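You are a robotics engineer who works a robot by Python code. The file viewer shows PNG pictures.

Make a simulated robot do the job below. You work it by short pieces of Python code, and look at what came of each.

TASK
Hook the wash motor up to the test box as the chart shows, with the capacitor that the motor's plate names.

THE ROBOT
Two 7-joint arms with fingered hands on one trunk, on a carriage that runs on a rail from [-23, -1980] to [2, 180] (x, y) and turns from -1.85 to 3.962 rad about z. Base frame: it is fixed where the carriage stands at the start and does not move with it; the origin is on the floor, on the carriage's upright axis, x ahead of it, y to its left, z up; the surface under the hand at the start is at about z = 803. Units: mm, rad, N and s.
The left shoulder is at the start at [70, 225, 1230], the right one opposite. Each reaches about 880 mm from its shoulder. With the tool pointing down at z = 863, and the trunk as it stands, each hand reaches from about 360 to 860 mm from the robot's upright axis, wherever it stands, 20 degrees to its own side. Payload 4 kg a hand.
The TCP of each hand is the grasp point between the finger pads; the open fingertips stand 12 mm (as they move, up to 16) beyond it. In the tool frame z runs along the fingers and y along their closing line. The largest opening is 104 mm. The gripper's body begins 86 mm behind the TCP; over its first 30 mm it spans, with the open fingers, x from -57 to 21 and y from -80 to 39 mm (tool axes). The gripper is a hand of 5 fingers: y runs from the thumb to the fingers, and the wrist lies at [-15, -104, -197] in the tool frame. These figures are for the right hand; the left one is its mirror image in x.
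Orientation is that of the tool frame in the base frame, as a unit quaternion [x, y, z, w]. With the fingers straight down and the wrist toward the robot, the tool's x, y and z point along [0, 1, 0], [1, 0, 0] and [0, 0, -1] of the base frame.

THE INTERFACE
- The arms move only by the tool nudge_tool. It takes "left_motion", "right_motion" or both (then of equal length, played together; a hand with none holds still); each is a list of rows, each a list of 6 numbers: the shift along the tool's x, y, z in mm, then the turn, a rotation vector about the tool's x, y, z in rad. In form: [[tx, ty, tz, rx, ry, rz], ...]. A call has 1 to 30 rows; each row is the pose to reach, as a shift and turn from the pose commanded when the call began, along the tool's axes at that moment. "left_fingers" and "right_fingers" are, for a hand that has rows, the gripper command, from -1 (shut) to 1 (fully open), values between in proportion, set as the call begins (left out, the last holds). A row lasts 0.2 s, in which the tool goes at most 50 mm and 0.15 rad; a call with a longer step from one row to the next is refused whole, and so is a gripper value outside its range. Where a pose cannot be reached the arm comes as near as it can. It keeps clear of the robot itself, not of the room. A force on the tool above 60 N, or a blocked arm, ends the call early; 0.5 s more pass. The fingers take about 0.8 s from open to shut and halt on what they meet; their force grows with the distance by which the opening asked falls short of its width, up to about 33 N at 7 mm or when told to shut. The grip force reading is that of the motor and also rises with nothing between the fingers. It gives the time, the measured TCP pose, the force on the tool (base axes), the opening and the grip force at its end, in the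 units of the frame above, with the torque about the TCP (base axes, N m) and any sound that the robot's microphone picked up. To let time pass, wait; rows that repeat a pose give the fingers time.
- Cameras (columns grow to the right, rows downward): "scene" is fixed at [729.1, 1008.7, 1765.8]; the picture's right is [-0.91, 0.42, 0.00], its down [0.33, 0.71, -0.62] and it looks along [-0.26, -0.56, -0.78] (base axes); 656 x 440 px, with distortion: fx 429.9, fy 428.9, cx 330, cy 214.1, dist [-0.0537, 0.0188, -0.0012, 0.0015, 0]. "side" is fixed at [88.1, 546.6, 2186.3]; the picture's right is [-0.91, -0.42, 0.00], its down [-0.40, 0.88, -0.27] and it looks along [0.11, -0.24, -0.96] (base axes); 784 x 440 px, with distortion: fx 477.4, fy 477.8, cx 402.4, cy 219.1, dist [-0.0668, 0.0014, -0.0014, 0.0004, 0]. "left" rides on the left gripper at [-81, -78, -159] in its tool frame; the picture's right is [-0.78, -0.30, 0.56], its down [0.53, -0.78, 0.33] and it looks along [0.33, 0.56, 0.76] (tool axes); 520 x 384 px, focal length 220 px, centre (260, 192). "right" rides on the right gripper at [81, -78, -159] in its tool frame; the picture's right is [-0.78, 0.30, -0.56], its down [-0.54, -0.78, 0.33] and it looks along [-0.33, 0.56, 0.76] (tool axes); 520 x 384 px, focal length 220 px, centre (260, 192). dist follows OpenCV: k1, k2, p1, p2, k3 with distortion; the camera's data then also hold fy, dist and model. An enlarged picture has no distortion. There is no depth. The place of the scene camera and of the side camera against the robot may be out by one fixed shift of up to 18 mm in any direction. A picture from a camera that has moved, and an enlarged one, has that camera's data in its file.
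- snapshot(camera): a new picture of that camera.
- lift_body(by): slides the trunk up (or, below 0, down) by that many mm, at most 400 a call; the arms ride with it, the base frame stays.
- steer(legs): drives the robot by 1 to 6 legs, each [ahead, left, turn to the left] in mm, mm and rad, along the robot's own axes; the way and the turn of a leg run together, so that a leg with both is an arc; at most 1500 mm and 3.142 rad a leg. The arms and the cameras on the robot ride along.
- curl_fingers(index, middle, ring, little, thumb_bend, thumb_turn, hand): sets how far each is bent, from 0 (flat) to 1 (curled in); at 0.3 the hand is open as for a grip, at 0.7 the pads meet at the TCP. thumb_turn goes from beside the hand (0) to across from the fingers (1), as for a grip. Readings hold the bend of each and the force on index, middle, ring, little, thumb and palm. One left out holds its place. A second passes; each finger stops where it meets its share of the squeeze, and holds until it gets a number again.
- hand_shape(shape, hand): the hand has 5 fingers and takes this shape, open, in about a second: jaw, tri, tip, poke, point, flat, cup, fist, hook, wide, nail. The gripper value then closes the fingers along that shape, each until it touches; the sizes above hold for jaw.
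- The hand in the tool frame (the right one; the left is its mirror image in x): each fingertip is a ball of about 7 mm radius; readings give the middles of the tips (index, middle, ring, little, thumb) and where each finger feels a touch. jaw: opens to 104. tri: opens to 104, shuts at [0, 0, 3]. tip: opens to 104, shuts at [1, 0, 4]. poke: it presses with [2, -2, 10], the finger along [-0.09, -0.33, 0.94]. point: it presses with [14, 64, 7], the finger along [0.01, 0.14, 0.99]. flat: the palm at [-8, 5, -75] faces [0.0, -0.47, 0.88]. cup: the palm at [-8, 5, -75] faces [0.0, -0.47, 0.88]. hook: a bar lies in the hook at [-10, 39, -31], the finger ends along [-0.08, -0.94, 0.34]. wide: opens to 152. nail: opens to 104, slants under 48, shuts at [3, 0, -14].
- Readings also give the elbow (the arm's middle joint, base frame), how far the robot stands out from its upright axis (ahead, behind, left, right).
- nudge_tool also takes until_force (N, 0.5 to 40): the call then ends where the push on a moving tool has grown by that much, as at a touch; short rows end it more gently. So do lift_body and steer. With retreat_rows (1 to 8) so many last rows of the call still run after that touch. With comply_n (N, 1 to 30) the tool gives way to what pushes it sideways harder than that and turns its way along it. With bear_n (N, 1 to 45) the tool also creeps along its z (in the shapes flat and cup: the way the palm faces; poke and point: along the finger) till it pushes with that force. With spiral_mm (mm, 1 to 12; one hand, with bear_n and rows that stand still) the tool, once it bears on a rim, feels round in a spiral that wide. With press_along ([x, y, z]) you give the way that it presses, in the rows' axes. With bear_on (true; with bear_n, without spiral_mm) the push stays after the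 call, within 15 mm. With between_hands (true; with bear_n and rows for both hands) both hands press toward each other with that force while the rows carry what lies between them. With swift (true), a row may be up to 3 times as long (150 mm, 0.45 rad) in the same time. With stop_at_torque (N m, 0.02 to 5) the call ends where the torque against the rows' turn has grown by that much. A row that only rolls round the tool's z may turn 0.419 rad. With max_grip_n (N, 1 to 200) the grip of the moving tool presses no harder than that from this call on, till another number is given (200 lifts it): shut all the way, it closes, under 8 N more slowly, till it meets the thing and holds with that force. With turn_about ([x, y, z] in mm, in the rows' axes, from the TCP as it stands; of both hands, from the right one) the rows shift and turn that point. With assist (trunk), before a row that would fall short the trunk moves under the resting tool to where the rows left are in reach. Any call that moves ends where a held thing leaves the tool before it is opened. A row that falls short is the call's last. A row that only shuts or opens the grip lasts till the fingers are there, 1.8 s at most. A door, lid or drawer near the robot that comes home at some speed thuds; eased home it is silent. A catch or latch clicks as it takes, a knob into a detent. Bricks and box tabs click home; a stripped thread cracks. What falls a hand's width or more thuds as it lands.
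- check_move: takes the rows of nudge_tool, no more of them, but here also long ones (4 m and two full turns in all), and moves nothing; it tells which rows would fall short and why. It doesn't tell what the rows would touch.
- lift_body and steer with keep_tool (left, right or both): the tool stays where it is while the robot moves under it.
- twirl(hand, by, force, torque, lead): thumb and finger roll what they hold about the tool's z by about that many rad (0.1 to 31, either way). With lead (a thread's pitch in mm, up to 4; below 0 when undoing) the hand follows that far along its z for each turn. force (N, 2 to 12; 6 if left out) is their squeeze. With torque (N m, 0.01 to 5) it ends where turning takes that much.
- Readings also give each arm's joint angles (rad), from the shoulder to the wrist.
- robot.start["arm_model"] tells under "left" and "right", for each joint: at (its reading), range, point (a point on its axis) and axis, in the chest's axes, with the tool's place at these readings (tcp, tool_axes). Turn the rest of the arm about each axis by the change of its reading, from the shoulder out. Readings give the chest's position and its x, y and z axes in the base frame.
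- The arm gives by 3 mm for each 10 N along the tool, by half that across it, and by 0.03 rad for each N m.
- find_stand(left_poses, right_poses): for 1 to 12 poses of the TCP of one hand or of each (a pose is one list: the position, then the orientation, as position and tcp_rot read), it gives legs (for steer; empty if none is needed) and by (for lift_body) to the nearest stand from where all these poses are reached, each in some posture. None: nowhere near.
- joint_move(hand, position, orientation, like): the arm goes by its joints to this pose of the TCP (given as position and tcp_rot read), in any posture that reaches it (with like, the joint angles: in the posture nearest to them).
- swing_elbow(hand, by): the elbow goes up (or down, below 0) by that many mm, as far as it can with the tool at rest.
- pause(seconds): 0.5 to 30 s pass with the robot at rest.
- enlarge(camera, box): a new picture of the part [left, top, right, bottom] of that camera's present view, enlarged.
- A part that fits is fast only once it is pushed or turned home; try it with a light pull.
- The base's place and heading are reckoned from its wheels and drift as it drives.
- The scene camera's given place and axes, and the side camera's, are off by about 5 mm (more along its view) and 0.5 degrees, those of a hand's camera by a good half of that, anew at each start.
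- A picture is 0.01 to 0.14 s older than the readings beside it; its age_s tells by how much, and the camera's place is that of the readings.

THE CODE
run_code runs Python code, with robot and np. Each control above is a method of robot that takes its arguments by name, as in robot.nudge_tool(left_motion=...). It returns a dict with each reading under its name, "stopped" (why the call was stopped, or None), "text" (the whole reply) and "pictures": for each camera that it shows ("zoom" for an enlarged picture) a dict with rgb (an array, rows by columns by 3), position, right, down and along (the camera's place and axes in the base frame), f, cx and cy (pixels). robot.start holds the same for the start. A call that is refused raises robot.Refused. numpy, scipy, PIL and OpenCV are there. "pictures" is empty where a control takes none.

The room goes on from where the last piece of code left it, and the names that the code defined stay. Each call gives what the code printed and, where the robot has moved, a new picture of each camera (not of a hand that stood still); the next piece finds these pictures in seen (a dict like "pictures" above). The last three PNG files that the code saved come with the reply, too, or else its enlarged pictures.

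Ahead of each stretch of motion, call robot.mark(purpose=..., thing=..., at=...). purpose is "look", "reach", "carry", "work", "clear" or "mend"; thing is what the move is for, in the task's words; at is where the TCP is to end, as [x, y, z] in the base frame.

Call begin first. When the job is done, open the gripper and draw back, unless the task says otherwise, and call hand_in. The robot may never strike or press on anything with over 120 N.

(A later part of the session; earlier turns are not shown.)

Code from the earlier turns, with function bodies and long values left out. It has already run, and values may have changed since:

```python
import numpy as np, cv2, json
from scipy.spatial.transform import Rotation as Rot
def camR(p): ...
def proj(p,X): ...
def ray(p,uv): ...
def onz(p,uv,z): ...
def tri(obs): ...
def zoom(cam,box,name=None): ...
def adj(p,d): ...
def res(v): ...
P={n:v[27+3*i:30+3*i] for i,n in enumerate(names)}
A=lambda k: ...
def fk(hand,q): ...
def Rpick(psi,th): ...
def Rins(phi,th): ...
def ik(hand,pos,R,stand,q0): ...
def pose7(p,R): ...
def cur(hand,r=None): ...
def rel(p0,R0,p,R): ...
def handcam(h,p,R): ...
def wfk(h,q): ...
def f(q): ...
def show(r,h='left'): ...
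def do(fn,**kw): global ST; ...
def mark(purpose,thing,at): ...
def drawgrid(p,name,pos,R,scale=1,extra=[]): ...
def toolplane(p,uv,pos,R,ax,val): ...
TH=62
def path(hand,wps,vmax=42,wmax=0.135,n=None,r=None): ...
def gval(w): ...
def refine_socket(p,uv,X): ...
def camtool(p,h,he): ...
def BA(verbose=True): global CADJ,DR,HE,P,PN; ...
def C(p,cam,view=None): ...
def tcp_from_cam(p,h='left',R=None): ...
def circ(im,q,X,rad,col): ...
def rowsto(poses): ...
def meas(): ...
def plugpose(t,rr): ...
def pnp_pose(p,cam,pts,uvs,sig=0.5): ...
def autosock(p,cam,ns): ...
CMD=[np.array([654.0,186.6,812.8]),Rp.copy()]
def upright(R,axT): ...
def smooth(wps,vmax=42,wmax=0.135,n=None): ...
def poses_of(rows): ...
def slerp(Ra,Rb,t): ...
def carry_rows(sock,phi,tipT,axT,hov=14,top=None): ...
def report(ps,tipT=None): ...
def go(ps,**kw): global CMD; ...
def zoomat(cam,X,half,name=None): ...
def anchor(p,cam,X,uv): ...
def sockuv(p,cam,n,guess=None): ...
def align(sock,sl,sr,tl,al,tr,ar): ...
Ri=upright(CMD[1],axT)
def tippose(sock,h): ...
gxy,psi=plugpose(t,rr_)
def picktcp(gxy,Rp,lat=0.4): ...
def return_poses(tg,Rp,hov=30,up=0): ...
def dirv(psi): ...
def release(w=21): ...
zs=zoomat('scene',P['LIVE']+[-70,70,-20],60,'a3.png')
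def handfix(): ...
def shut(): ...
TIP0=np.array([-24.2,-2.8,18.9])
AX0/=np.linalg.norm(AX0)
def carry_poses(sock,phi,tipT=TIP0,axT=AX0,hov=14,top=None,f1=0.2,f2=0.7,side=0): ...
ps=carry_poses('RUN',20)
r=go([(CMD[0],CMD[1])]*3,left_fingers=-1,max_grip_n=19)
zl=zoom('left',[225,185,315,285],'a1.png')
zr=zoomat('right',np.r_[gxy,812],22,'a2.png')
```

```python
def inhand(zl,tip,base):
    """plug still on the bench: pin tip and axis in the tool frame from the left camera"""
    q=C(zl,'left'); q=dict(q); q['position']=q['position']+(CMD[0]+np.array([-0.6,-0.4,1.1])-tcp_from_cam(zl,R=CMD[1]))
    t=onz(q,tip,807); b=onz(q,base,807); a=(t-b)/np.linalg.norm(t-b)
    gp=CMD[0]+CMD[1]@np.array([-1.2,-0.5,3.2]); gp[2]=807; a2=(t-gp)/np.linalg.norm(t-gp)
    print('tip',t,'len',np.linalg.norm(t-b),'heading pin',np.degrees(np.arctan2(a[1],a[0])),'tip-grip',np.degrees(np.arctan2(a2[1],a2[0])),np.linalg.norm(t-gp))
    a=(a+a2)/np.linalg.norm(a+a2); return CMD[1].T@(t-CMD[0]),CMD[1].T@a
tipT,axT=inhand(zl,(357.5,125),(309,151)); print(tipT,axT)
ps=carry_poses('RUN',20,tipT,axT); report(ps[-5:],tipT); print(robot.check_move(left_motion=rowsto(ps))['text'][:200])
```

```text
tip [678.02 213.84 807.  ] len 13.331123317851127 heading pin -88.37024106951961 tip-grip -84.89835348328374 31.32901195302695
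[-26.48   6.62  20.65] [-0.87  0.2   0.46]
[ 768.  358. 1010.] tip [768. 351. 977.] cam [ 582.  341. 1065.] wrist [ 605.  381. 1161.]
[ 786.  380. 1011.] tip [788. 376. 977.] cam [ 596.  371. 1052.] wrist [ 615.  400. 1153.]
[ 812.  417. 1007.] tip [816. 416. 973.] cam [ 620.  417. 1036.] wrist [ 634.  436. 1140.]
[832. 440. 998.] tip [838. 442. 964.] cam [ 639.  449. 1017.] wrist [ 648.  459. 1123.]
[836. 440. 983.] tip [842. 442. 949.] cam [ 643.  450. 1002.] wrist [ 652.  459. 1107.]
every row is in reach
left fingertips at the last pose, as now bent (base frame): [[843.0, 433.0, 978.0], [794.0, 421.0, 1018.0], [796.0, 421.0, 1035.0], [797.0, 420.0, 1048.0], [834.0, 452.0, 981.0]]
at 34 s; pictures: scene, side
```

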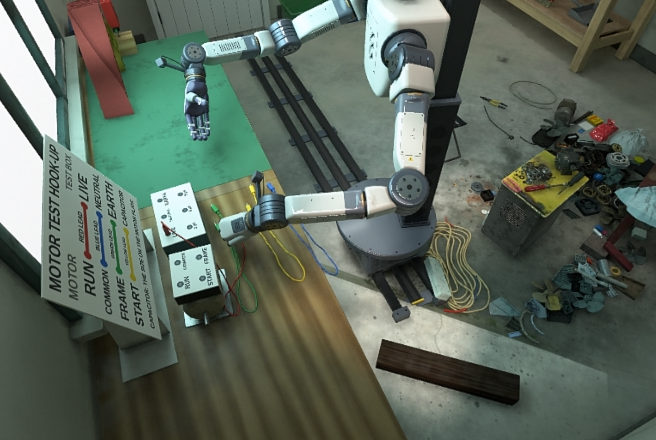

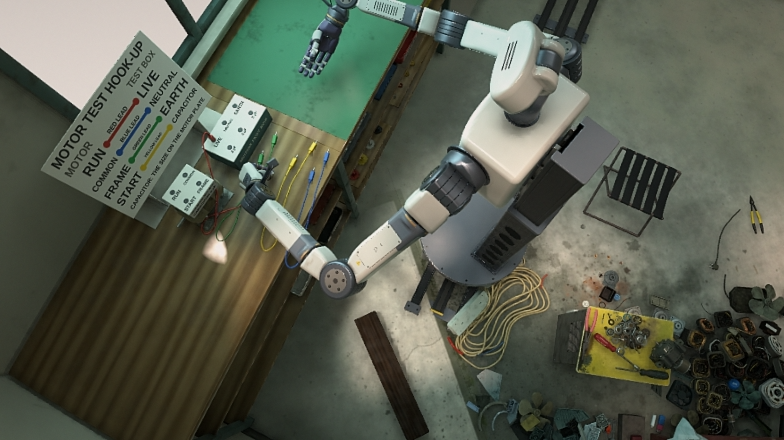

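```python
mark('carry','second red lead plug to RUN',ps[-1][0])
r=go(ps); print(r['left_fingertips'])
def hoverpics(sock,third=True):
    global zl,zr,zs
    zl=zoomat('left',P[sock]+[0,0,22],40,'a1.png'); zr=zoomat('right',P[sock]+[0,0,28],20,'a2.png')
    if third: zs=zoomat('scene',np.array([770,330,900.]),75,'a3.png')
    return sockuv(zl,'left',sock),sockuv(zr,'right',sock)
sl,sr=hoverpics('RUN')
```

```text
t 38.3 stopped: None
  pos [836.6, 439.8, 983.2] F [0.1, 0.4, -0.5] T [0.02, 0.02, -0.01] w 6.4 grip 19.1 ff [17.8, 0.0, 0.0, 0.0, 17.7, 0.0]
  q [0.763, 1.127, -0.403, 1.094, 1.433, -0.74, -1.808] elbow [335.2, 452.7, 1053.4] chest [0.1, -0.9, 1151.3]
   left joints allow a turn about the tool's z of : [2.967, -6.283]
  meas [[836.6, 439.8, 983.2], [837.4, 439.6, 983.4]] cmd [836.15 440.17 983.04] rot err [-0.39 -0.26  0.3 ] touch [[-2.2, 7.1, 3.8], None, None, None, [-0.6, -5.1, 2.7]]
[[-1.6, 10.4, 3.6], [8.5, -2.2, -58.8], [24.8, -4.5, -65.1], [37.5, -6.1, -70.1], [-0.1, -9.4, 2.8]]
  sock left model [357.12 137.81] found [355.4  133.51] 7.43
  sock right model [370.92 143.39] found [368.69 142.5 ] 7.25
at 38 s; pictures: scene, left, side, a1.png, a2.png, a3.png
```

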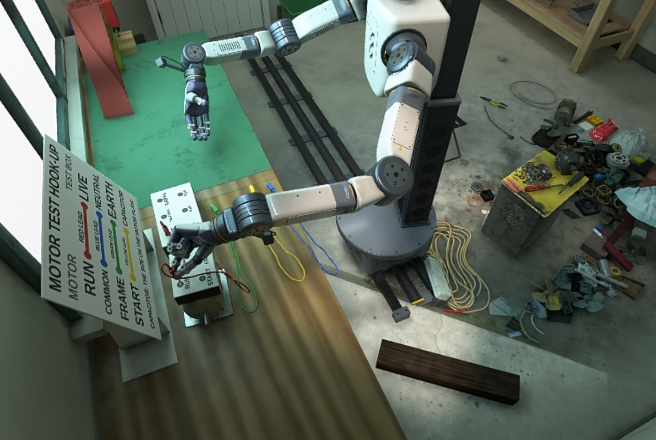

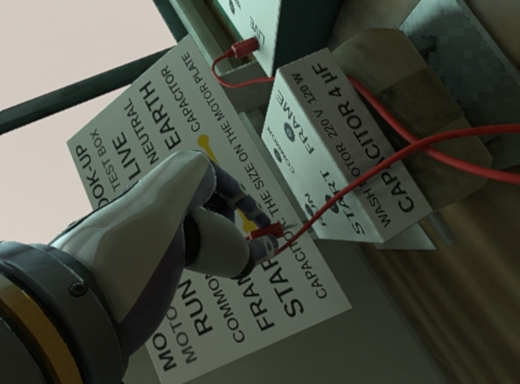

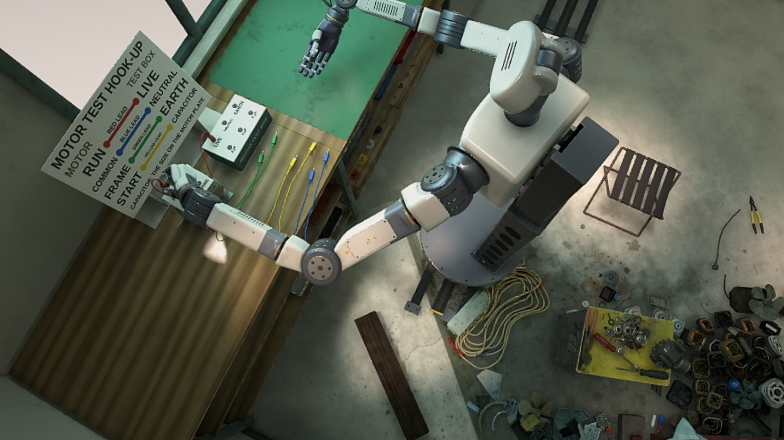

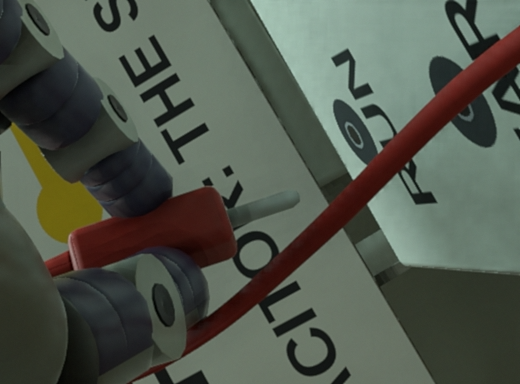

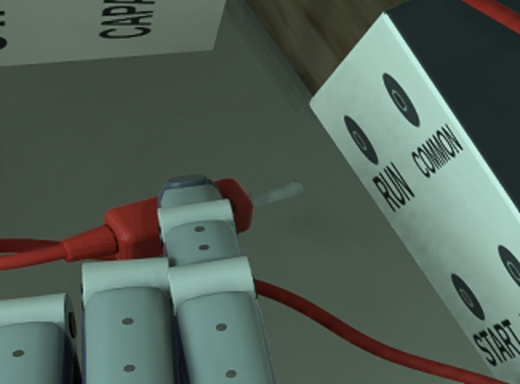

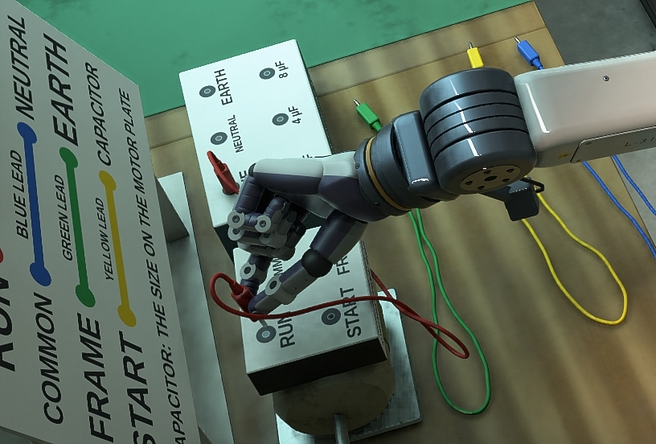

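```python
sr=sockuv(zr,'right','RUN',(361,139.5))
t,a=align('RUN',(355,133.5),(361.3,139.8),(299.5,196),(52,268),(304,187),(66,251))
```

```text
sock right model [370.92 143.39] found [361.18 140.21] 7.63
tip - socket [-4.01  5.07 16.75] miss [0.1 0.1] axis [-0.15  0.23 -0.96] lean deg 15.982374840864505
tip in tool [-26.12   0.06  18.15] axis in tool [-0.91 -0.07  0.41]
at 38 s; pictures: none, as the robot has not moved
```

```python
def setplug(t,a):
    global tipT,axT,Ri
    tipT=CMD[1].T@(t-CMD[0]); axT=CMD[1].T@a; Ri=upright(CMD[1],axT)
def tippose(sock,h): return (P[sock]+[0,0,h]-Ri@tipT,Ri)
def toward(sock,h,n):
    t0=CMD[0]+CMD[1]@tipT; t1=P[sock]+[0,0,h]; out=[]
    for i in range(1,n+1):
        s_=i/n; s_=1-(1-s_)**1.3; R=slerp(CMD[1],Ri,s_); out.append((t0+(t1-t0)*s_-R@tipT,R))
    return out
setplug(t,a); ps=toward('RUN',6,4); report(ps,tipT)
mark('carry','second red lead plug to RUN',ps[-1][0])
r=go(ps); print(r['left_fingertips'])
sl,sr=hoverpics('RUN',False)
```

```text
[836. 441. 980.] tip [839. 446. 949.] cam [642. 452. 989.] wrist [ 646.  469. 1094.]
[836. 442. 977.] tip [840. 444. 946.] cam [641. 453. 977.] wrist [ 641.  476. 1080.]
[836. 442. 974.] tip [841. 443. 943.] cam [641. 453. 966.] wrist [ 637.  483. 1069.]
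[835. 442. 973.] tip [842. 442. 941.] cam [641. 453. 959.] wrist [ 635.  486. 1060.]
t 39.5 stopped: None
  pos [836.8, 444.0, 972.4] F [-0.6, 0.7, 0.2] T [-0.01, 0.02, -0.01] w 5.9 grip 18.9 ff [17.7, 0.1, 0.0, 0.0, 17.7, 0.0]
  q [0.56, 1.094, -0.201, 1.07, 1.785, -0.59, -2.042] elbow [315.9, 453.7, 1024.8] chest [0.3, 0.8, 1150.3]
   left joints allow a turn about the tool's z of : [3.491, -6.283]
  meas [[836.8, 444.0, 972.4], [836.3, 444.8, 972.5]] cmd [835.43 442.43 972.52] rot err [-0.05 -0.19  0.22] touch [[-0.4, 6.5, 4.4], None, None, None, [0.8, -5.4, 2.4]]
[[-1.6, 10.4, 3.6], [8.5, -2.2, -58.8], [24.8, -4.5, -65.1], [37.5, -6.1, -70.1], [-0.1, -9.4, 2.8]]
  sock left model [372.84 157.05] found [374.18 163.59] 8.45
  sock right model [370.85 143.27] found [361.91 139.84] 7.47
at 40 s; pictures: scene, left, side, a1.png, a2.png
```

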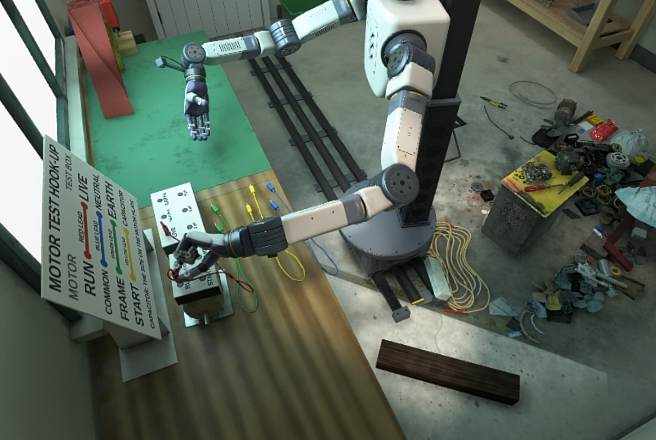

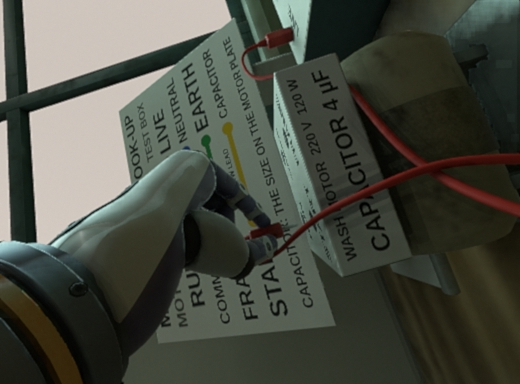

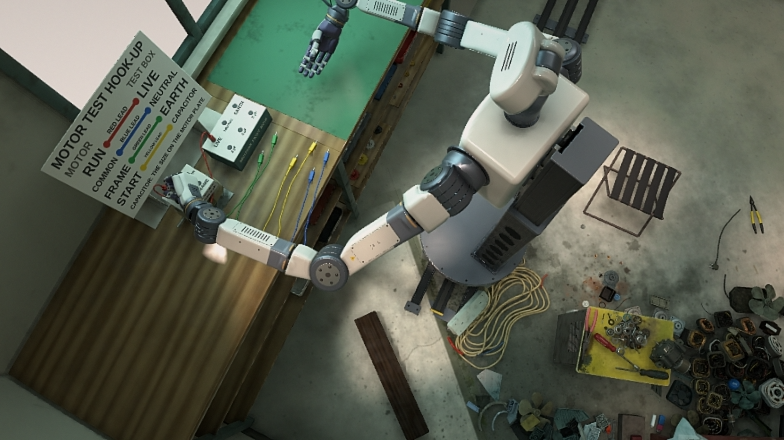

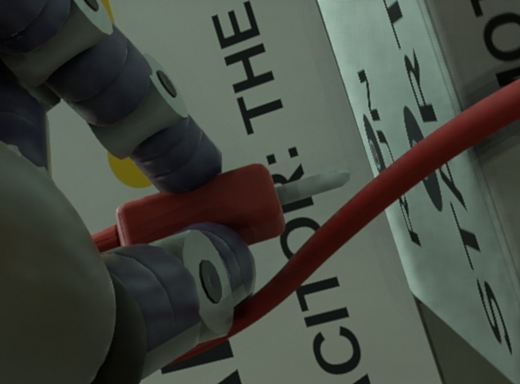

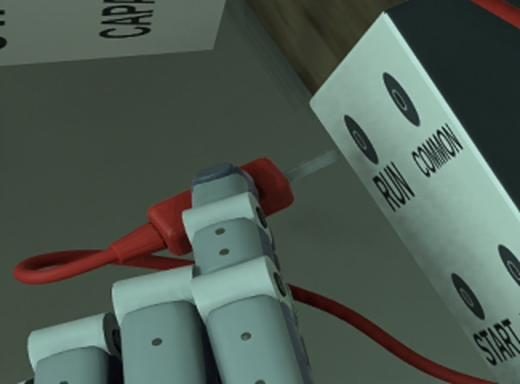

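```python
zl0,zr0=zl,zr
zl=zoomat('left',P['RUN']+[0,0,5],15,'a1.png'); zr=zoomat('right',P['RUN']+[0,0,5],9,'a2.png')
def conv(pa,uv,pb):
    o,d=ray(pa,uv); return proj(pb,o+d*200)[0]
print(proj(C(zl,'left'),P['RUN']),proj(C(zr,'right'),P['RUN']))
```

```text
[[330.52 175.6 ]] [[292.8  174.79]]
at 40 s; pictures: a1.png, a2.png
```

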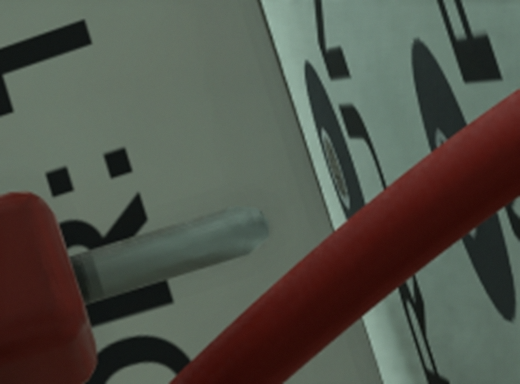

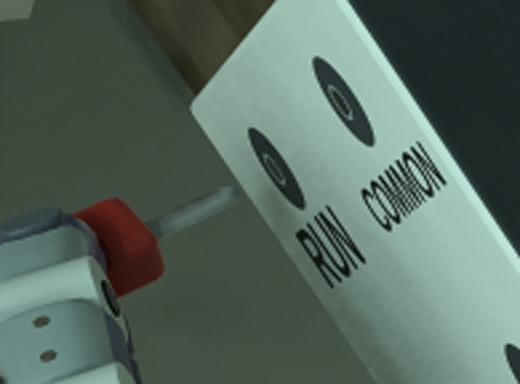

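```python
t,a=align('RUN',(333.5,168.5),(276,168.5),(270,227),conv(zl0,(97,242),zl),(238,191),conv(zr0,(113,254),zr))
```

```text
tip - socket [-0.25  2.64  5.63] miss [0.18 0.18] axis [-0.01  0.03 -1.  ] lean deg 1.9948580810713241
tip in tool [-26.    -2.52  18.85] axis in tool [-0.9  -0.11  0.42]
at 40 s; pictures: none, as the robot has not moved
```

```python
setplug(t,a)
mark('work','second red lead plug into RUN',tippose('RUN',-14)[0])
r=go([tippose('RUN',h) for h in [4,2.5,1,-1,-3,-5,-7,-9]],until_force=7)
zl=zoomat('left',P['RUN']+[0,0,14],40,'a1.png'); zr=zoomat('right',P['RUN']+[0,0,18],18,'a2.png')
```

```text
t 41.4 stopped: None
  pos [834.9, 442.5, 959.9] F [-0.4, -1.1, 3.5] T [-0.03, -0.06, -0.03] w 5.6 grip 19.4 ff [18.3, 0.0, 0.0, 0.1, 17.6, 0.0]
  q [0.538, 1.063, -0.162, 1.049, 1.82, -0.59, -2.086] elbow [318.2, 446.1, 1014.1] chest [-1.4, -0.0, 1148.4]
   left joints allow a turn about the tool's z of : [3.491, -6.283]
  meas [[834.9, 442.5, 959.9], [835.4, 442.7, 960.3]] cmd [835.52 440.88 957.92] rot err [-0.1  -0.38  0.28] touch [[-0.3, 7.2, 4.1], None, None, None, [1.3, -4.2, 2.0]]
at 41 s; pictures: scene, left, side, a1.png, a2.png
```

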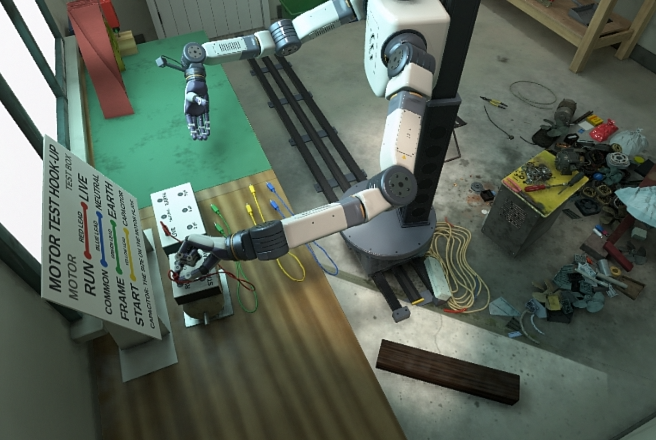

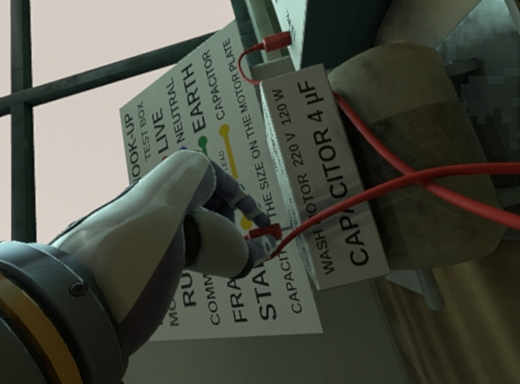

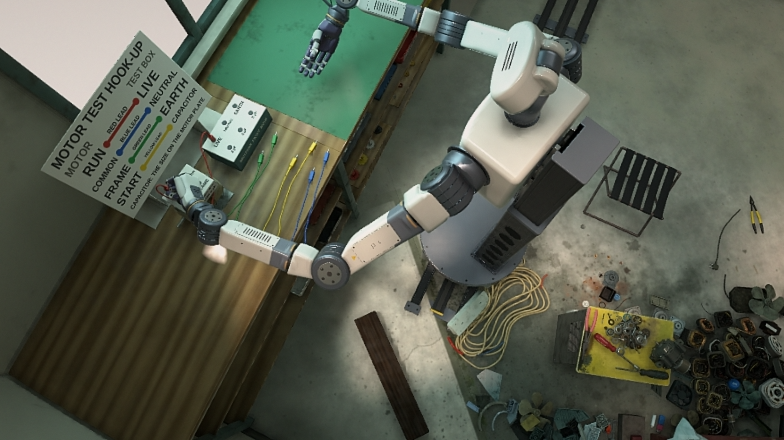

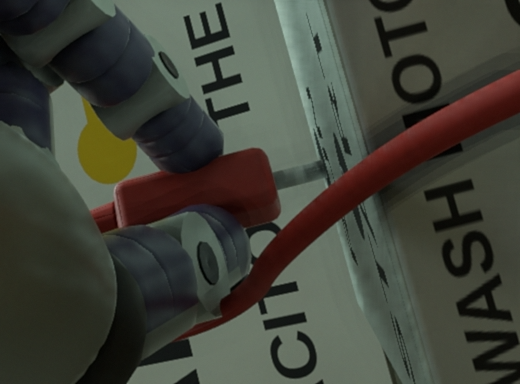

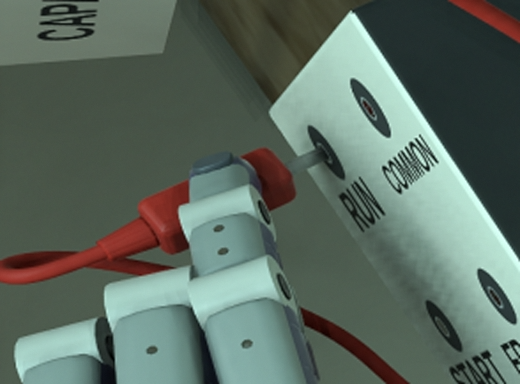

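```python
r=go([tippose('RUN',h) for h in [-12,-15,-18,-21,-24,-26.5,-29,-31,-32.5]],until_force=16,max_grip_n=26,left_fingers=-1)
print(r['left_fingertips'])
zl=zoomat('left',P['RUN']+[0,0,14],40,'a1.png'); zr=zoomat('right',P['RUN']+[0,0,18],18,'a2.png')
```

```text
t 43.5 stopped: None
  pos [834.7, 441.1, 949.4] F [-0.8, -2.6, 17.5] T [-0.14, -0.1, 0.02] w 4.3 grip 25.9 ff [24.7, 0.0, 0.1, 0.0, 24.7, 0.1]
  q [0.511, 1.028, -0.124, 1.03, 1.845, -0.581, -2.152] elbow [315.0, 442.1, 1006.4] chest [-3.5, -1.0, 1150.4]
   left joints allow a turn about the tool's z of : [3.665, -3.665]
  meas [[834.7, 441.1, 949.4], [834.1, 441.6, 949.9]] cmd [835.52 440.88 934.42] rot err [-0.49 -1.45  0.38] touch [[0.0, 7.8, 3.7], None, None, None, [7.6, -2.8, 3.1]]
[[-0.9, 11.0, 4.6], [8.5, -2.2, -58.8], [24.8, -4.5, -65.1], [37.5, -6.1, -70.1], [7.3, -7.4, 1.4]]
at 44 s; pictures: scene, left, side, a1.png, a2.png
```

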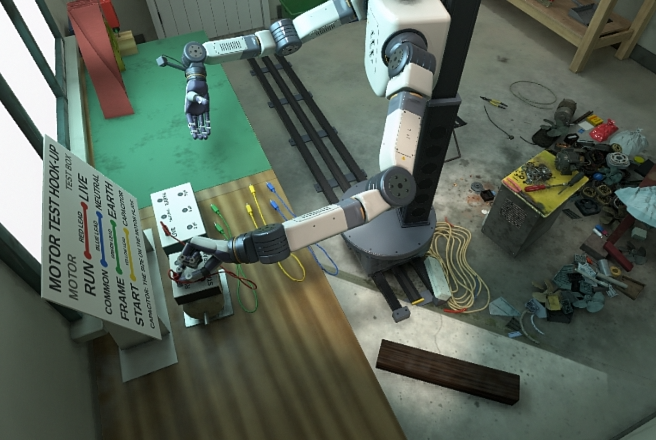

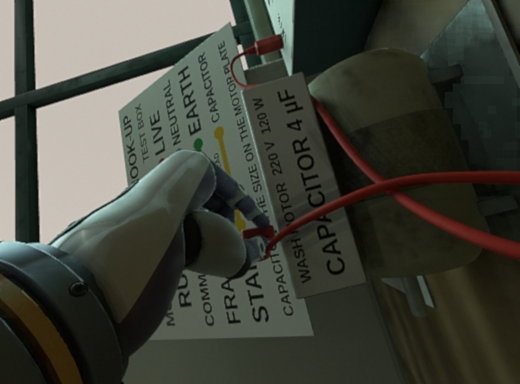

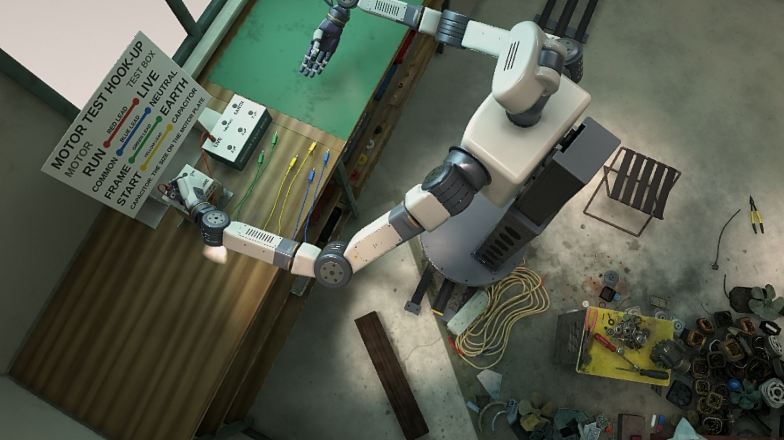

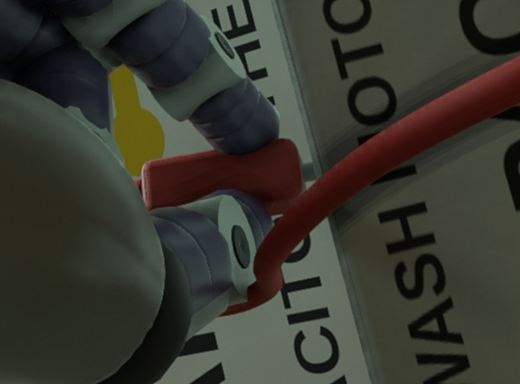

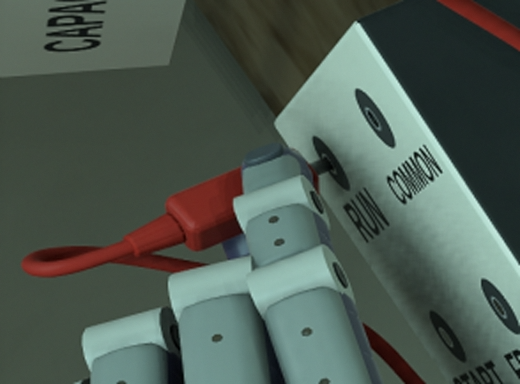

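```python
mark('mend','second red lead plug in RUN',tippose('RUN',-7)[0])
r=go([tippose('RUN',h) for h in [-25,-18,-16]])
print(r['left_fingertips'])
sh=np.array([0,-0.8,0]); b=tippose('RUN',-16)[0]
r=go([(b,Ri),(b,Ri),(b,Ri),(b+sh+[0,0,4],Ri),(b+sh+[0,0,8],Ri),(b+sh+[0,0,9.5],Ri)],left_fingers=gval(17))
print(r['left_fingertips'])
zl=zoomat('left',P['RUN']+[0,0,14],40,'a1.png'); zr=zoomat('right',P['RUN']+[0,0,18],18,'a2.png')
```

```text
t 44.6 stopped: None
  pos [835.4, 440.8, 950.8] F [-1.5, -1.2, 2.0] T [-0.08, -0.02, 0.03] w 4.4 grip 25.8 ff [26.0, 0.0, 0.0, 0.0, 25.8, 0.0]
  q [0.524, 1.047, -0.145, 1.045, 1.819, -0.59, -2.1] elbow [316.2, 445.4, 1009.3] chest [-0.5, -1.4, 1148.9]
   left joints allow a turn about the tool's z of : [3.491, -3.491]
  meas [[835.4, 440.8, 950.8], [835.6, 439.5, 952.4]] cmd [835.52 440.88 950.92] rot err [-0.31 -0.27  0.14] touch [[-0.6, 8.4, 3.7], None, None, None, [5.8, -3.0, 1.8]]
[[-0.8, 10.8, 4.4], [8.5, -2.2, -58.8], [24.8, -4.5, -65.1], [37.5, -6.1, -70.1], [6.3, -8.2, 1.5]]
t 46.8 stopped: None
  pos [835.6, 442.5, 961.0] F [0.3, -0.7, 1.0] T [-0.01, -0.03, 0.0] w 14.9 grip 0.0 ff [0.1, 0.0, 0.1, 0.0, 0.0, 0.0]
  q [0.536, 1.061, -0.155, 1.056, 1.801, -0.593, -2.068] elbow [316.5, 446.3, 1014.0] chest [-0.3, -0.4, 1149.4]
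   left joints allow a turn about the tool's z of : [3.491, -6.283]
  meas [[835.6, 442.5, 961.0], [836.0, 441.0, 961.4]] cmd [835.52 440.08 960.42] rot err [-0.22 -0.25  0.21] touch None
[[-0.4, 14.2, 3.4], [8.2, -4.4, -47.4], [24.7, -6.9, -55.9], [36.0, -7.8, -62.6], [-0.2, -17.0, 3.2]]
at 47 s; pictures: scene, left, side, a1.png, a2.png
```

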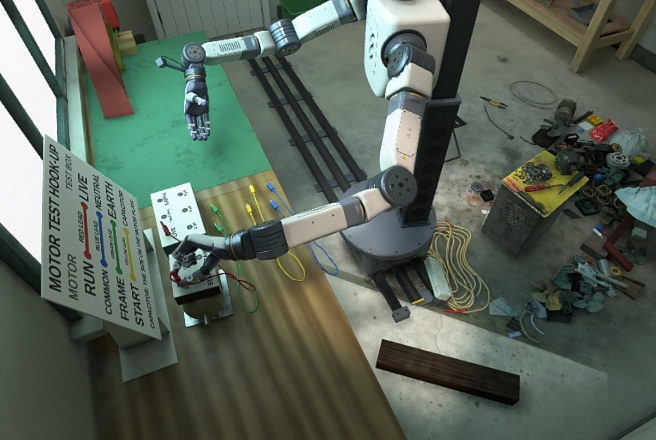

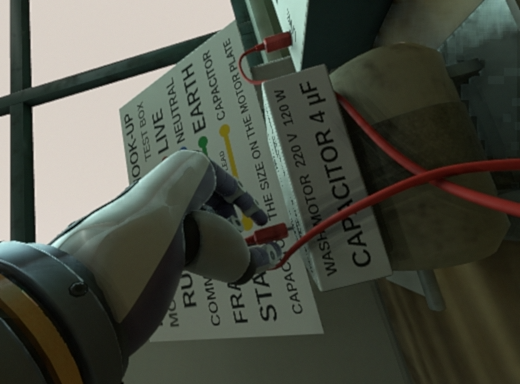

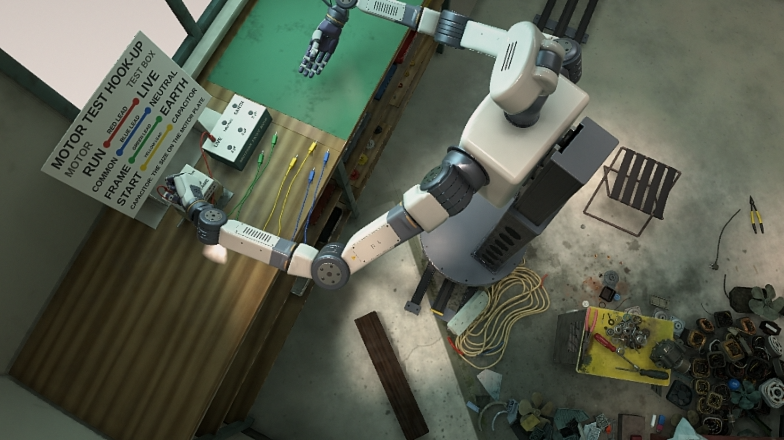

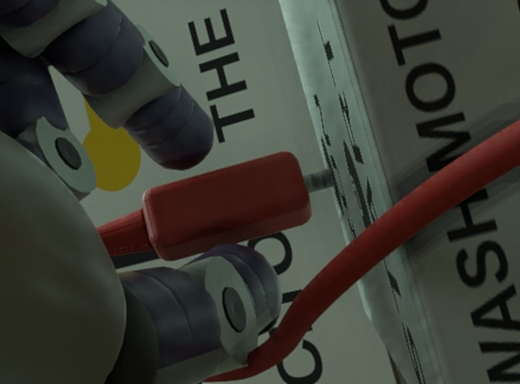

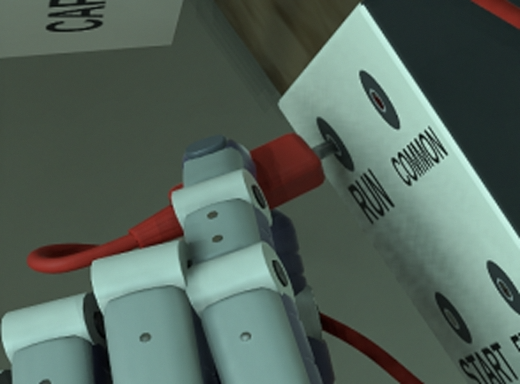

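```python
r=go([(CMD[0],CMD[1])],left_fingers=-1,max_grip_n=24)
print(r['left_fingertips'],r['left_bend'])
zl=zoomat('left',P['RUN']+[0,0,14],40,'a1.png'); zr=zoomat('right',P['RUN']+[0,0,18],18,'a2.png')
```

```text
t 48.2 stopped: None
  pos [836.3, 442.2, 961.1] F [-0.2, -1.1, -0.6] T [0.0, -0.02, 0.02] w 2.3 grip 24.1 ff [23.8, 0.1, 0.1, 0.0, 23.5, 0.1]
  q [0.536, 1.061, -0.155, 1.056, 1.801, -0.593, -2.07] elbow [316.5, 446.3, 1014.0] chest [-0.3, -0.4, 1149.4]
   left joints allow a turn about the tool's z of : [3.491, -6.283]
  meas [[836.3, 442.2, 961.1], [836.0, 441.1, 961.4]] cmd [835.52 440.08 960.42] rot err [-0.22 -0.18  0.18] touch [[-0.9, 6.2, 3.6], None, None, None, [-0.1, -6.2, 2.3]]
[[-1.3, 10.3, 4.3], [8.0, -3.6, -53.9], [24.6, -6.2, -62.0], [36.2, -8.3, -67.9], [0.9, -10.5, 3.1]] [0.67, 0.98, 0.99, 1.0, 0.69, 1.0]
at 48 s; pictures: scene, left, side, a1.png, a2.png
```

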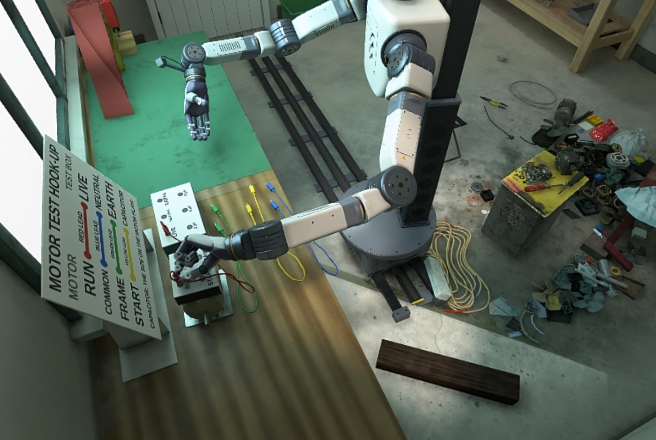

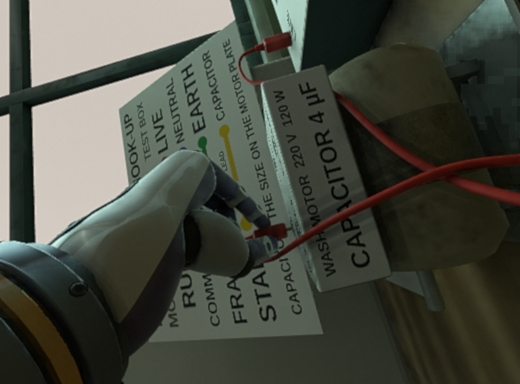

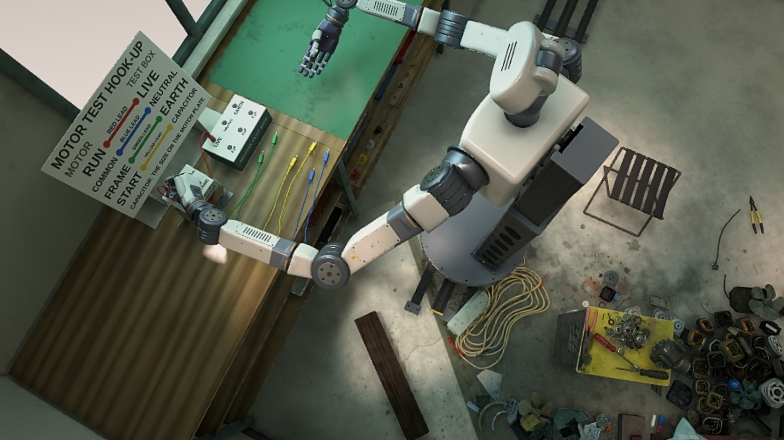

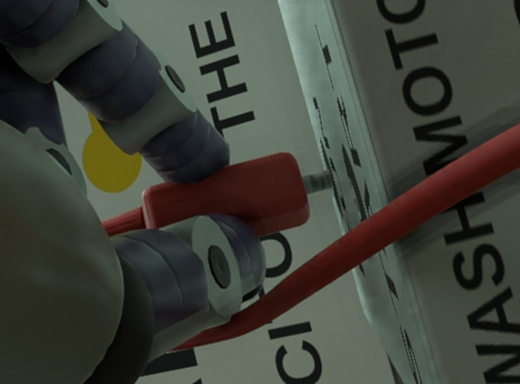

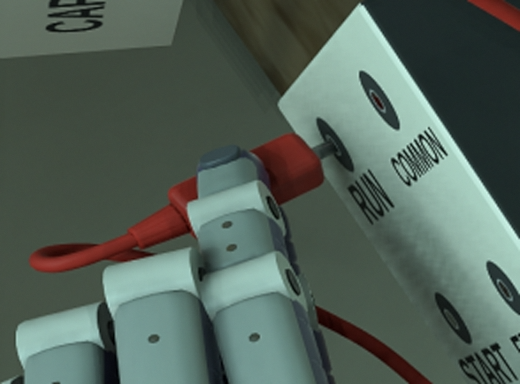

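```python
b=CMD[0].copy()
mark('work','second red lead plug into RUN',b-[0,0,5])
r=go([(b-[0,0,h],Ri) for h in [2,4,6,7.5,9,10.5,12]],until_force=14)
print(r['left_fingertips'])
if r['stopped'] is None and r['left_fingertips'][4][0]<4 and 'heard' not in r:
    r=go([(b-[0,0,h],Ri) for h in [13.5,15,16.5,18,19.5,21]],until_force=12,max_grip_n=33,left_fingers=-1)
    print(r['left_fingertips'])
zl=zoomat('left',P['RUN']+[0,0,14],40,'a1.png'); zr=zoomat('right',P['RUN']+[0,0,18],18,'a2.png')
```

```text
t 49.8 stopped: None
  pos [835.0, 440.3, 957.2] F [0.0, -1.9, 10.7] T [-0.09, -0.04, 0.02] w 2.1 grip 24.0 ff [24.2, 0.0, 0.1, 0.1, 23.4, 0.0]
  q [0.524, 1.045, -0.136, 1.049, 1.813, -0.586, -2.101] elbow [318.6, 445.6, 1008.8] chest [-1.2, -1.2, 1148.1]
   left joints allow a turn about the tool's z of : [3.665, -3.491]
  meas [[835.0, 440.3, 957.2], [836.2, 440.2, 957.2]] cmd [835.52 440.08 948.42] rot err [-0.28 -0.83  0.28] touch [[0.3, 7.3, 2.8], None, None, None, [1.7, -5.4, 2.9]]
[[-1.5, 10.8, 4.9], [8.1, -1.8, -58.2], [25.3, -5.4, -64.7], [37.0, -5.4, -71.2], [3.2, -10.5, 3.1]]
t 51.3 stopped: None
  pos [834.4, 443.6, 953.4] F [-0.7, 3.0, 14.6] T [-0.2, -0.09, 0.03] w 2.9 grip 32.8 ff [27.2, 0.0, 0.0, 0.1, 30.6, 0.0]
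  q [0.511, 1.033, -0.117, 1.038, 1.824, -0.583, -2.129] elbow [317.4, 441.2, 1004.5] chest [-1.8, -0.1, 1149.1]
   left joints allow a turn about the tool's z of : [3.665, -3.665]
  meas [[834.4, 443.6, 953.4], [835.2, 444.5, 952.7]] cmd [835.52 440.08 939.42] rot err [-0.36 -1.41  0.6 ] touch [[0.5, 10.9, 4.8], None, None, None, [4.6, -0.3, 0.6]]
[[0.3, 13.9, 5.5], [8.1, -1.8, -58.2], [25.3, -5.4, -64.7], [37.0, -5.4, -71.2], [4.8, -5.4, 1.5]]
at 52 s; pictures: scene, left, side, a1.png, a2.png
```

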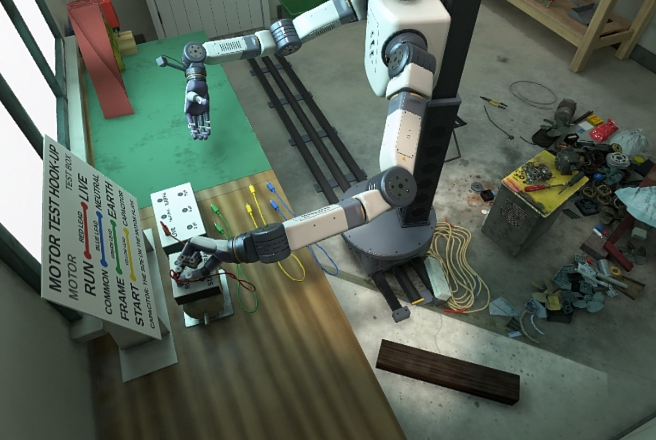

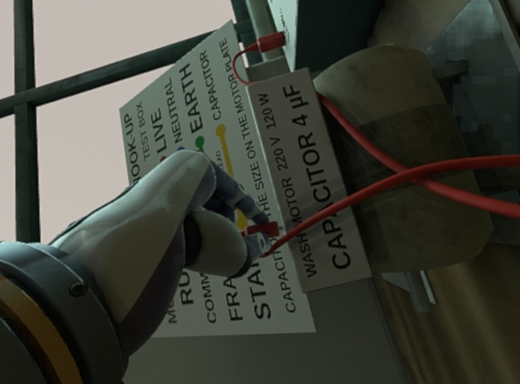

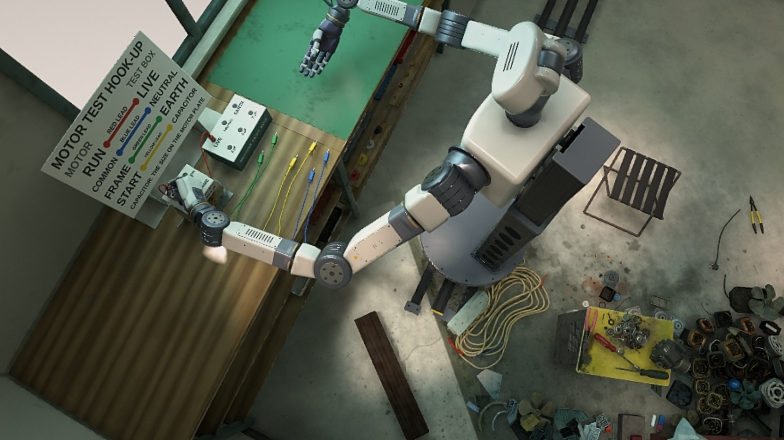

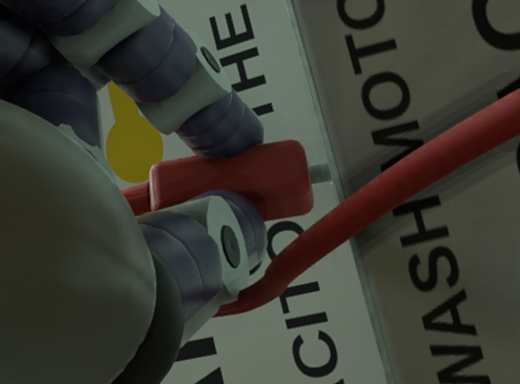

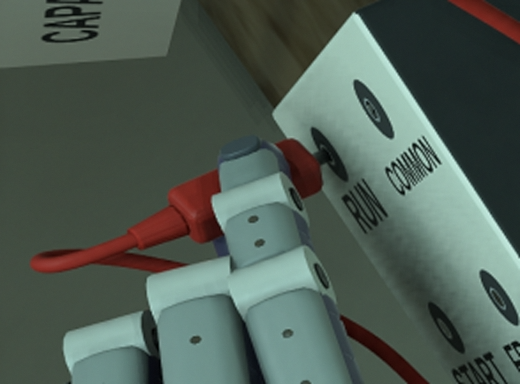

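```python
r=go([(b+[0,y,-h],Ri) for y,h in [(2,22),(4,23.5),(5,25),(5,26.5),(5,28),(5,29.5),(5,31)]],until_force=11)
print(r['left_fingertips'])
zl=zoomat('left',P['RUN']+[0,0,14],40,'a1.png'); zr=zoomat('right',P['RUN']+[0,0,18],18,'a2.png')
```

```text
t 53.3 stopped: None
  pos [834.2, 445.9, 948.2] F [-1.0, -0.4, 21.2] T [-0.32, -0.19, 0.0] w 3.0 grip 33.7 ff [26.8, 0.0, 0.0, 0.1, 29.3, 0.0]
  q [0.51, 1.023, -0.115, 1.009, 1.873, -0.585, -2.19] elbow [318.9, 440.8, 1003.9] chest [-3.6, -2.7, 1149.4]
   left joints allow a turn about the tool's z of : [3.665, -3.665]
  meas [[834.2, 445.9, 948.2], [834.2, 445.3, 946.5]] cmd [835.52 445.08 929.42] rot err [-0.73 -1.91  0.47] touch [[1.9, 13.0, 5.1], None, None, None, [9.3, 3.0, -0.2]]
[[0.4, 16.7, 6.3], [7.6, -3.0, -57.9], [25.3, -5.4, -64.7], [37.0, -5.4, -71.2], [10.2, -0.4, -1.0]]
at 53 s; pictures: scene, left, side, a1.png, a2.png
```

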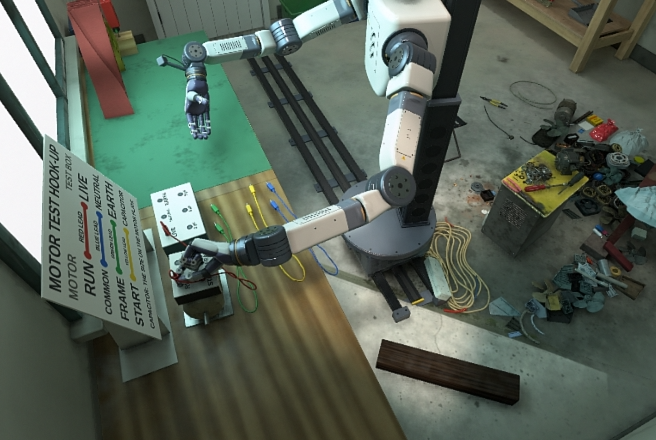

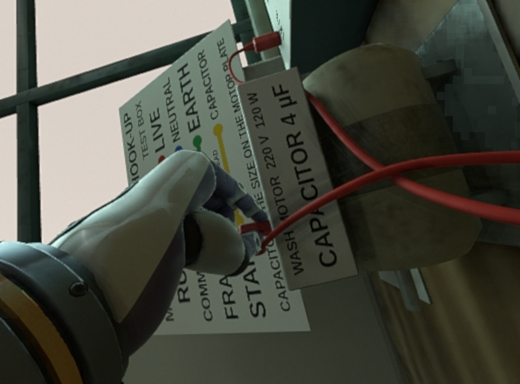

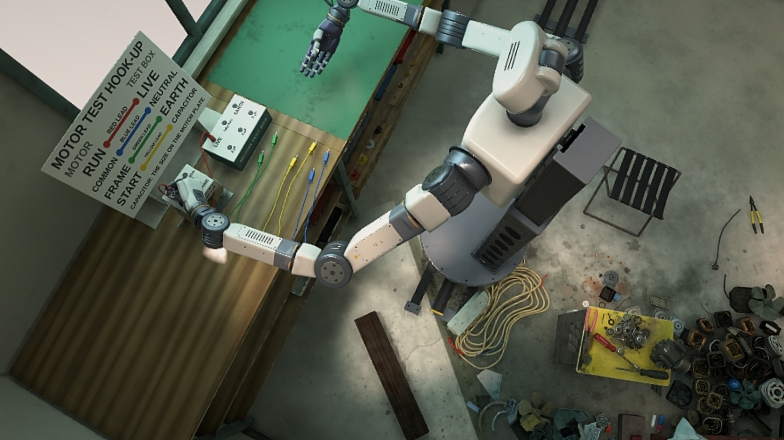

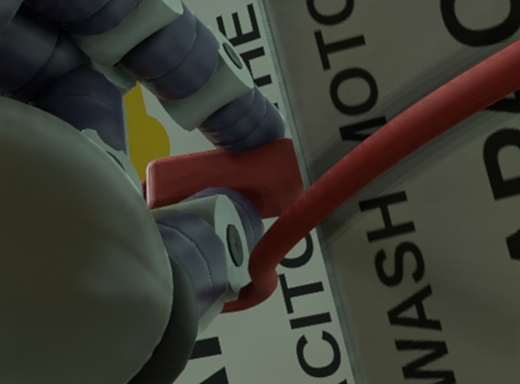

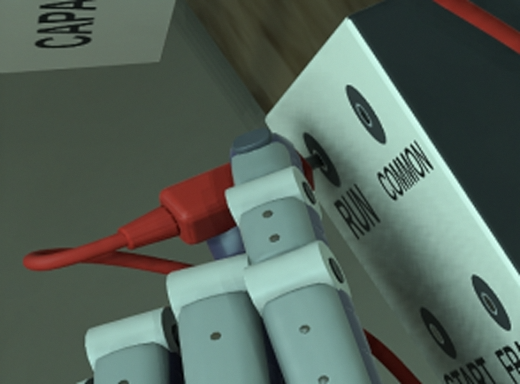

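```python
BALL=np.array([0,-0.3,3.5])
def ballpose(X,R): return (np.array(X,float)-R@BALL,R)
R40=Rot.from_euler('z',20,degrees=True).as_matrix()@Ri
Xn=np.array([838.8,442.0,948.5])
un=[(CMD[0]+[0,-1,8],Ri),ballpose(Xn+[0,0,-4],slerp(Ri,R40,0.3)),ballpose(Xn,slerp(Ri,R40,0.68)),ballpose(Xn,R40)]
Rs=Rins(40,35); Xs=P['RUN']+[0,-0.8,26]
piv=[ballpose(Xn+(Xs-Xn)*min(1,s_*1.6),slerp(R40,Rs,s_)) for s_ in [0.0,0.12,0.35,0.6,0.83,1.0]]
report(un+piv); print(robot.check_move(left_motion=rowsto(un+piv+[ballpose(Xs-[0,0,20],Rs)]))['text'])
```

```text
[836. 444. 937.] tip  cam [642. 454. 923.] wrist [ 634.  491. 1022.]
[836. 440. 946.] tip  cam [642. 430. 931.] wrist [ 631.  466. 1031.]
[836. 440. 950.] tip  cam [645. 405. 935.] wrist [ 630.  439. 1035.]
[836. 440. 950.] tip  cam [651. 383. 935.] wrist [ 631.  415. 1035.]
[836. 440. 950.] tip  cam [651. 383. 935.] wrist [ 631.  415. 1035.]
[837. 440. 953.] tip  cam [651. 384. 950.] wrist [ 637.  419. 1050.]
[838. 440. 958.] tip  cam [652. 385. 979.] wrist [ 650.  427. 1077.]
[840. 440. 963.] tip  cam [ 657.  389. 1009.] wrist [ 666.  436. 1104.]
[840. 440. 964.] tip  cam [ 663.  394. 1032.] wrist [ 683.  447. 1122.]
[840. 440. 964.] tip  cam [ 669.  398. 1048.] wrist [ 696.  455. 1134.]
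every row is in reach
left fingertips at the last pose, as now bent (base frame): [[855.0, 430.0, 939.0], [819.0, 426.0, 996.0], [825.0, 434.0, 1012.0], [830.0, 438.0, 1024.0], [846.0, 447.0, 951.0]]
at 53 s; pictures: scene, side
```

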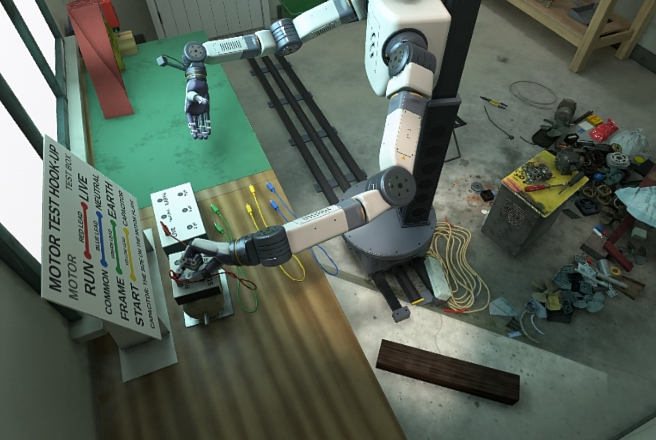

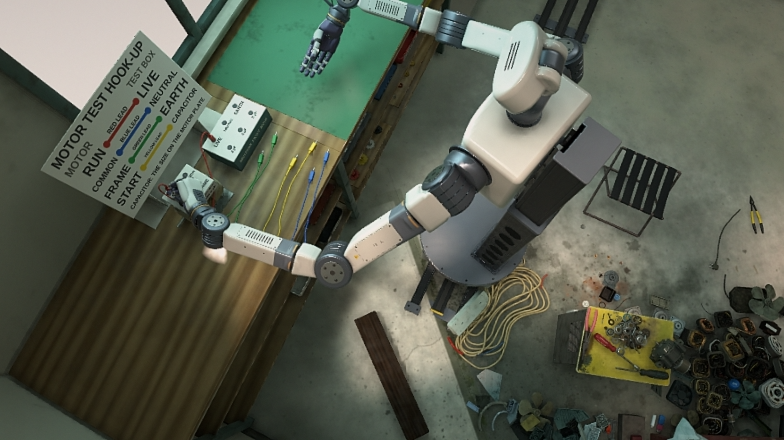

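```python
def about(pose,X,deg):
    Q=Rot.from_euler('z',deg,degrees=True).as_matrix(); X=np.array(X,float); return (X+Q@(pose[0]-X),Q@pose[1])
base=(CMD[0]+[0,0,1.0],CMD[1].copy())
mark('work','second red lead plug into RUN',base[0])
r=go([about(base,P['RUN'],d_) for d_ in [3,7.5,12,16.5,20]])
print(r['left_fingertips'])
zl=zoomat('left',P['RUN']+[0,0,14],40,'a1.png'); zr=zoomat('right',P['RUN']+[0,0,18],18,'a2.png')
```

```text
t 55.1 stopped: None
  pos [833.1, 443.2, 946.2] F [-3.8, -0.4, 18.8] T [-0.18, -0.33, -0.02] w 2.9 grip 33.1 ff [26.8, 0.0, 0.0, 0.0, 30.8, 0.0]
  q [0.454, 1.028, -0.206, 1.244, 0.738, -0.367, -0.922] elbow [308.9, 445.2, 995.4] chest [-3.4, -2.3, 1149.4]
   left joints allow a turn about the tool's z of : [2.967, -6.283]
  meas [[833.1, 443.2, 946.2], [833.7, 442.4, 945.5]] cmd [834.9  442.84 930.42] rot err [-0.61 -2.03 -0.14] touch [[1.4, 12.8, 5.1], None, None, None, [8.7, 2.6, 0.1]]
[[0.4, 16.7, 6.3], [7.6, -3.0, -57.9], [25.3, -5.4, -64.7], [37.0, -5.4, -71.2], [10.2, -0.4, -1.0]]
at 55 s; pictures: scene, left, side, a1.png, a2.png
```

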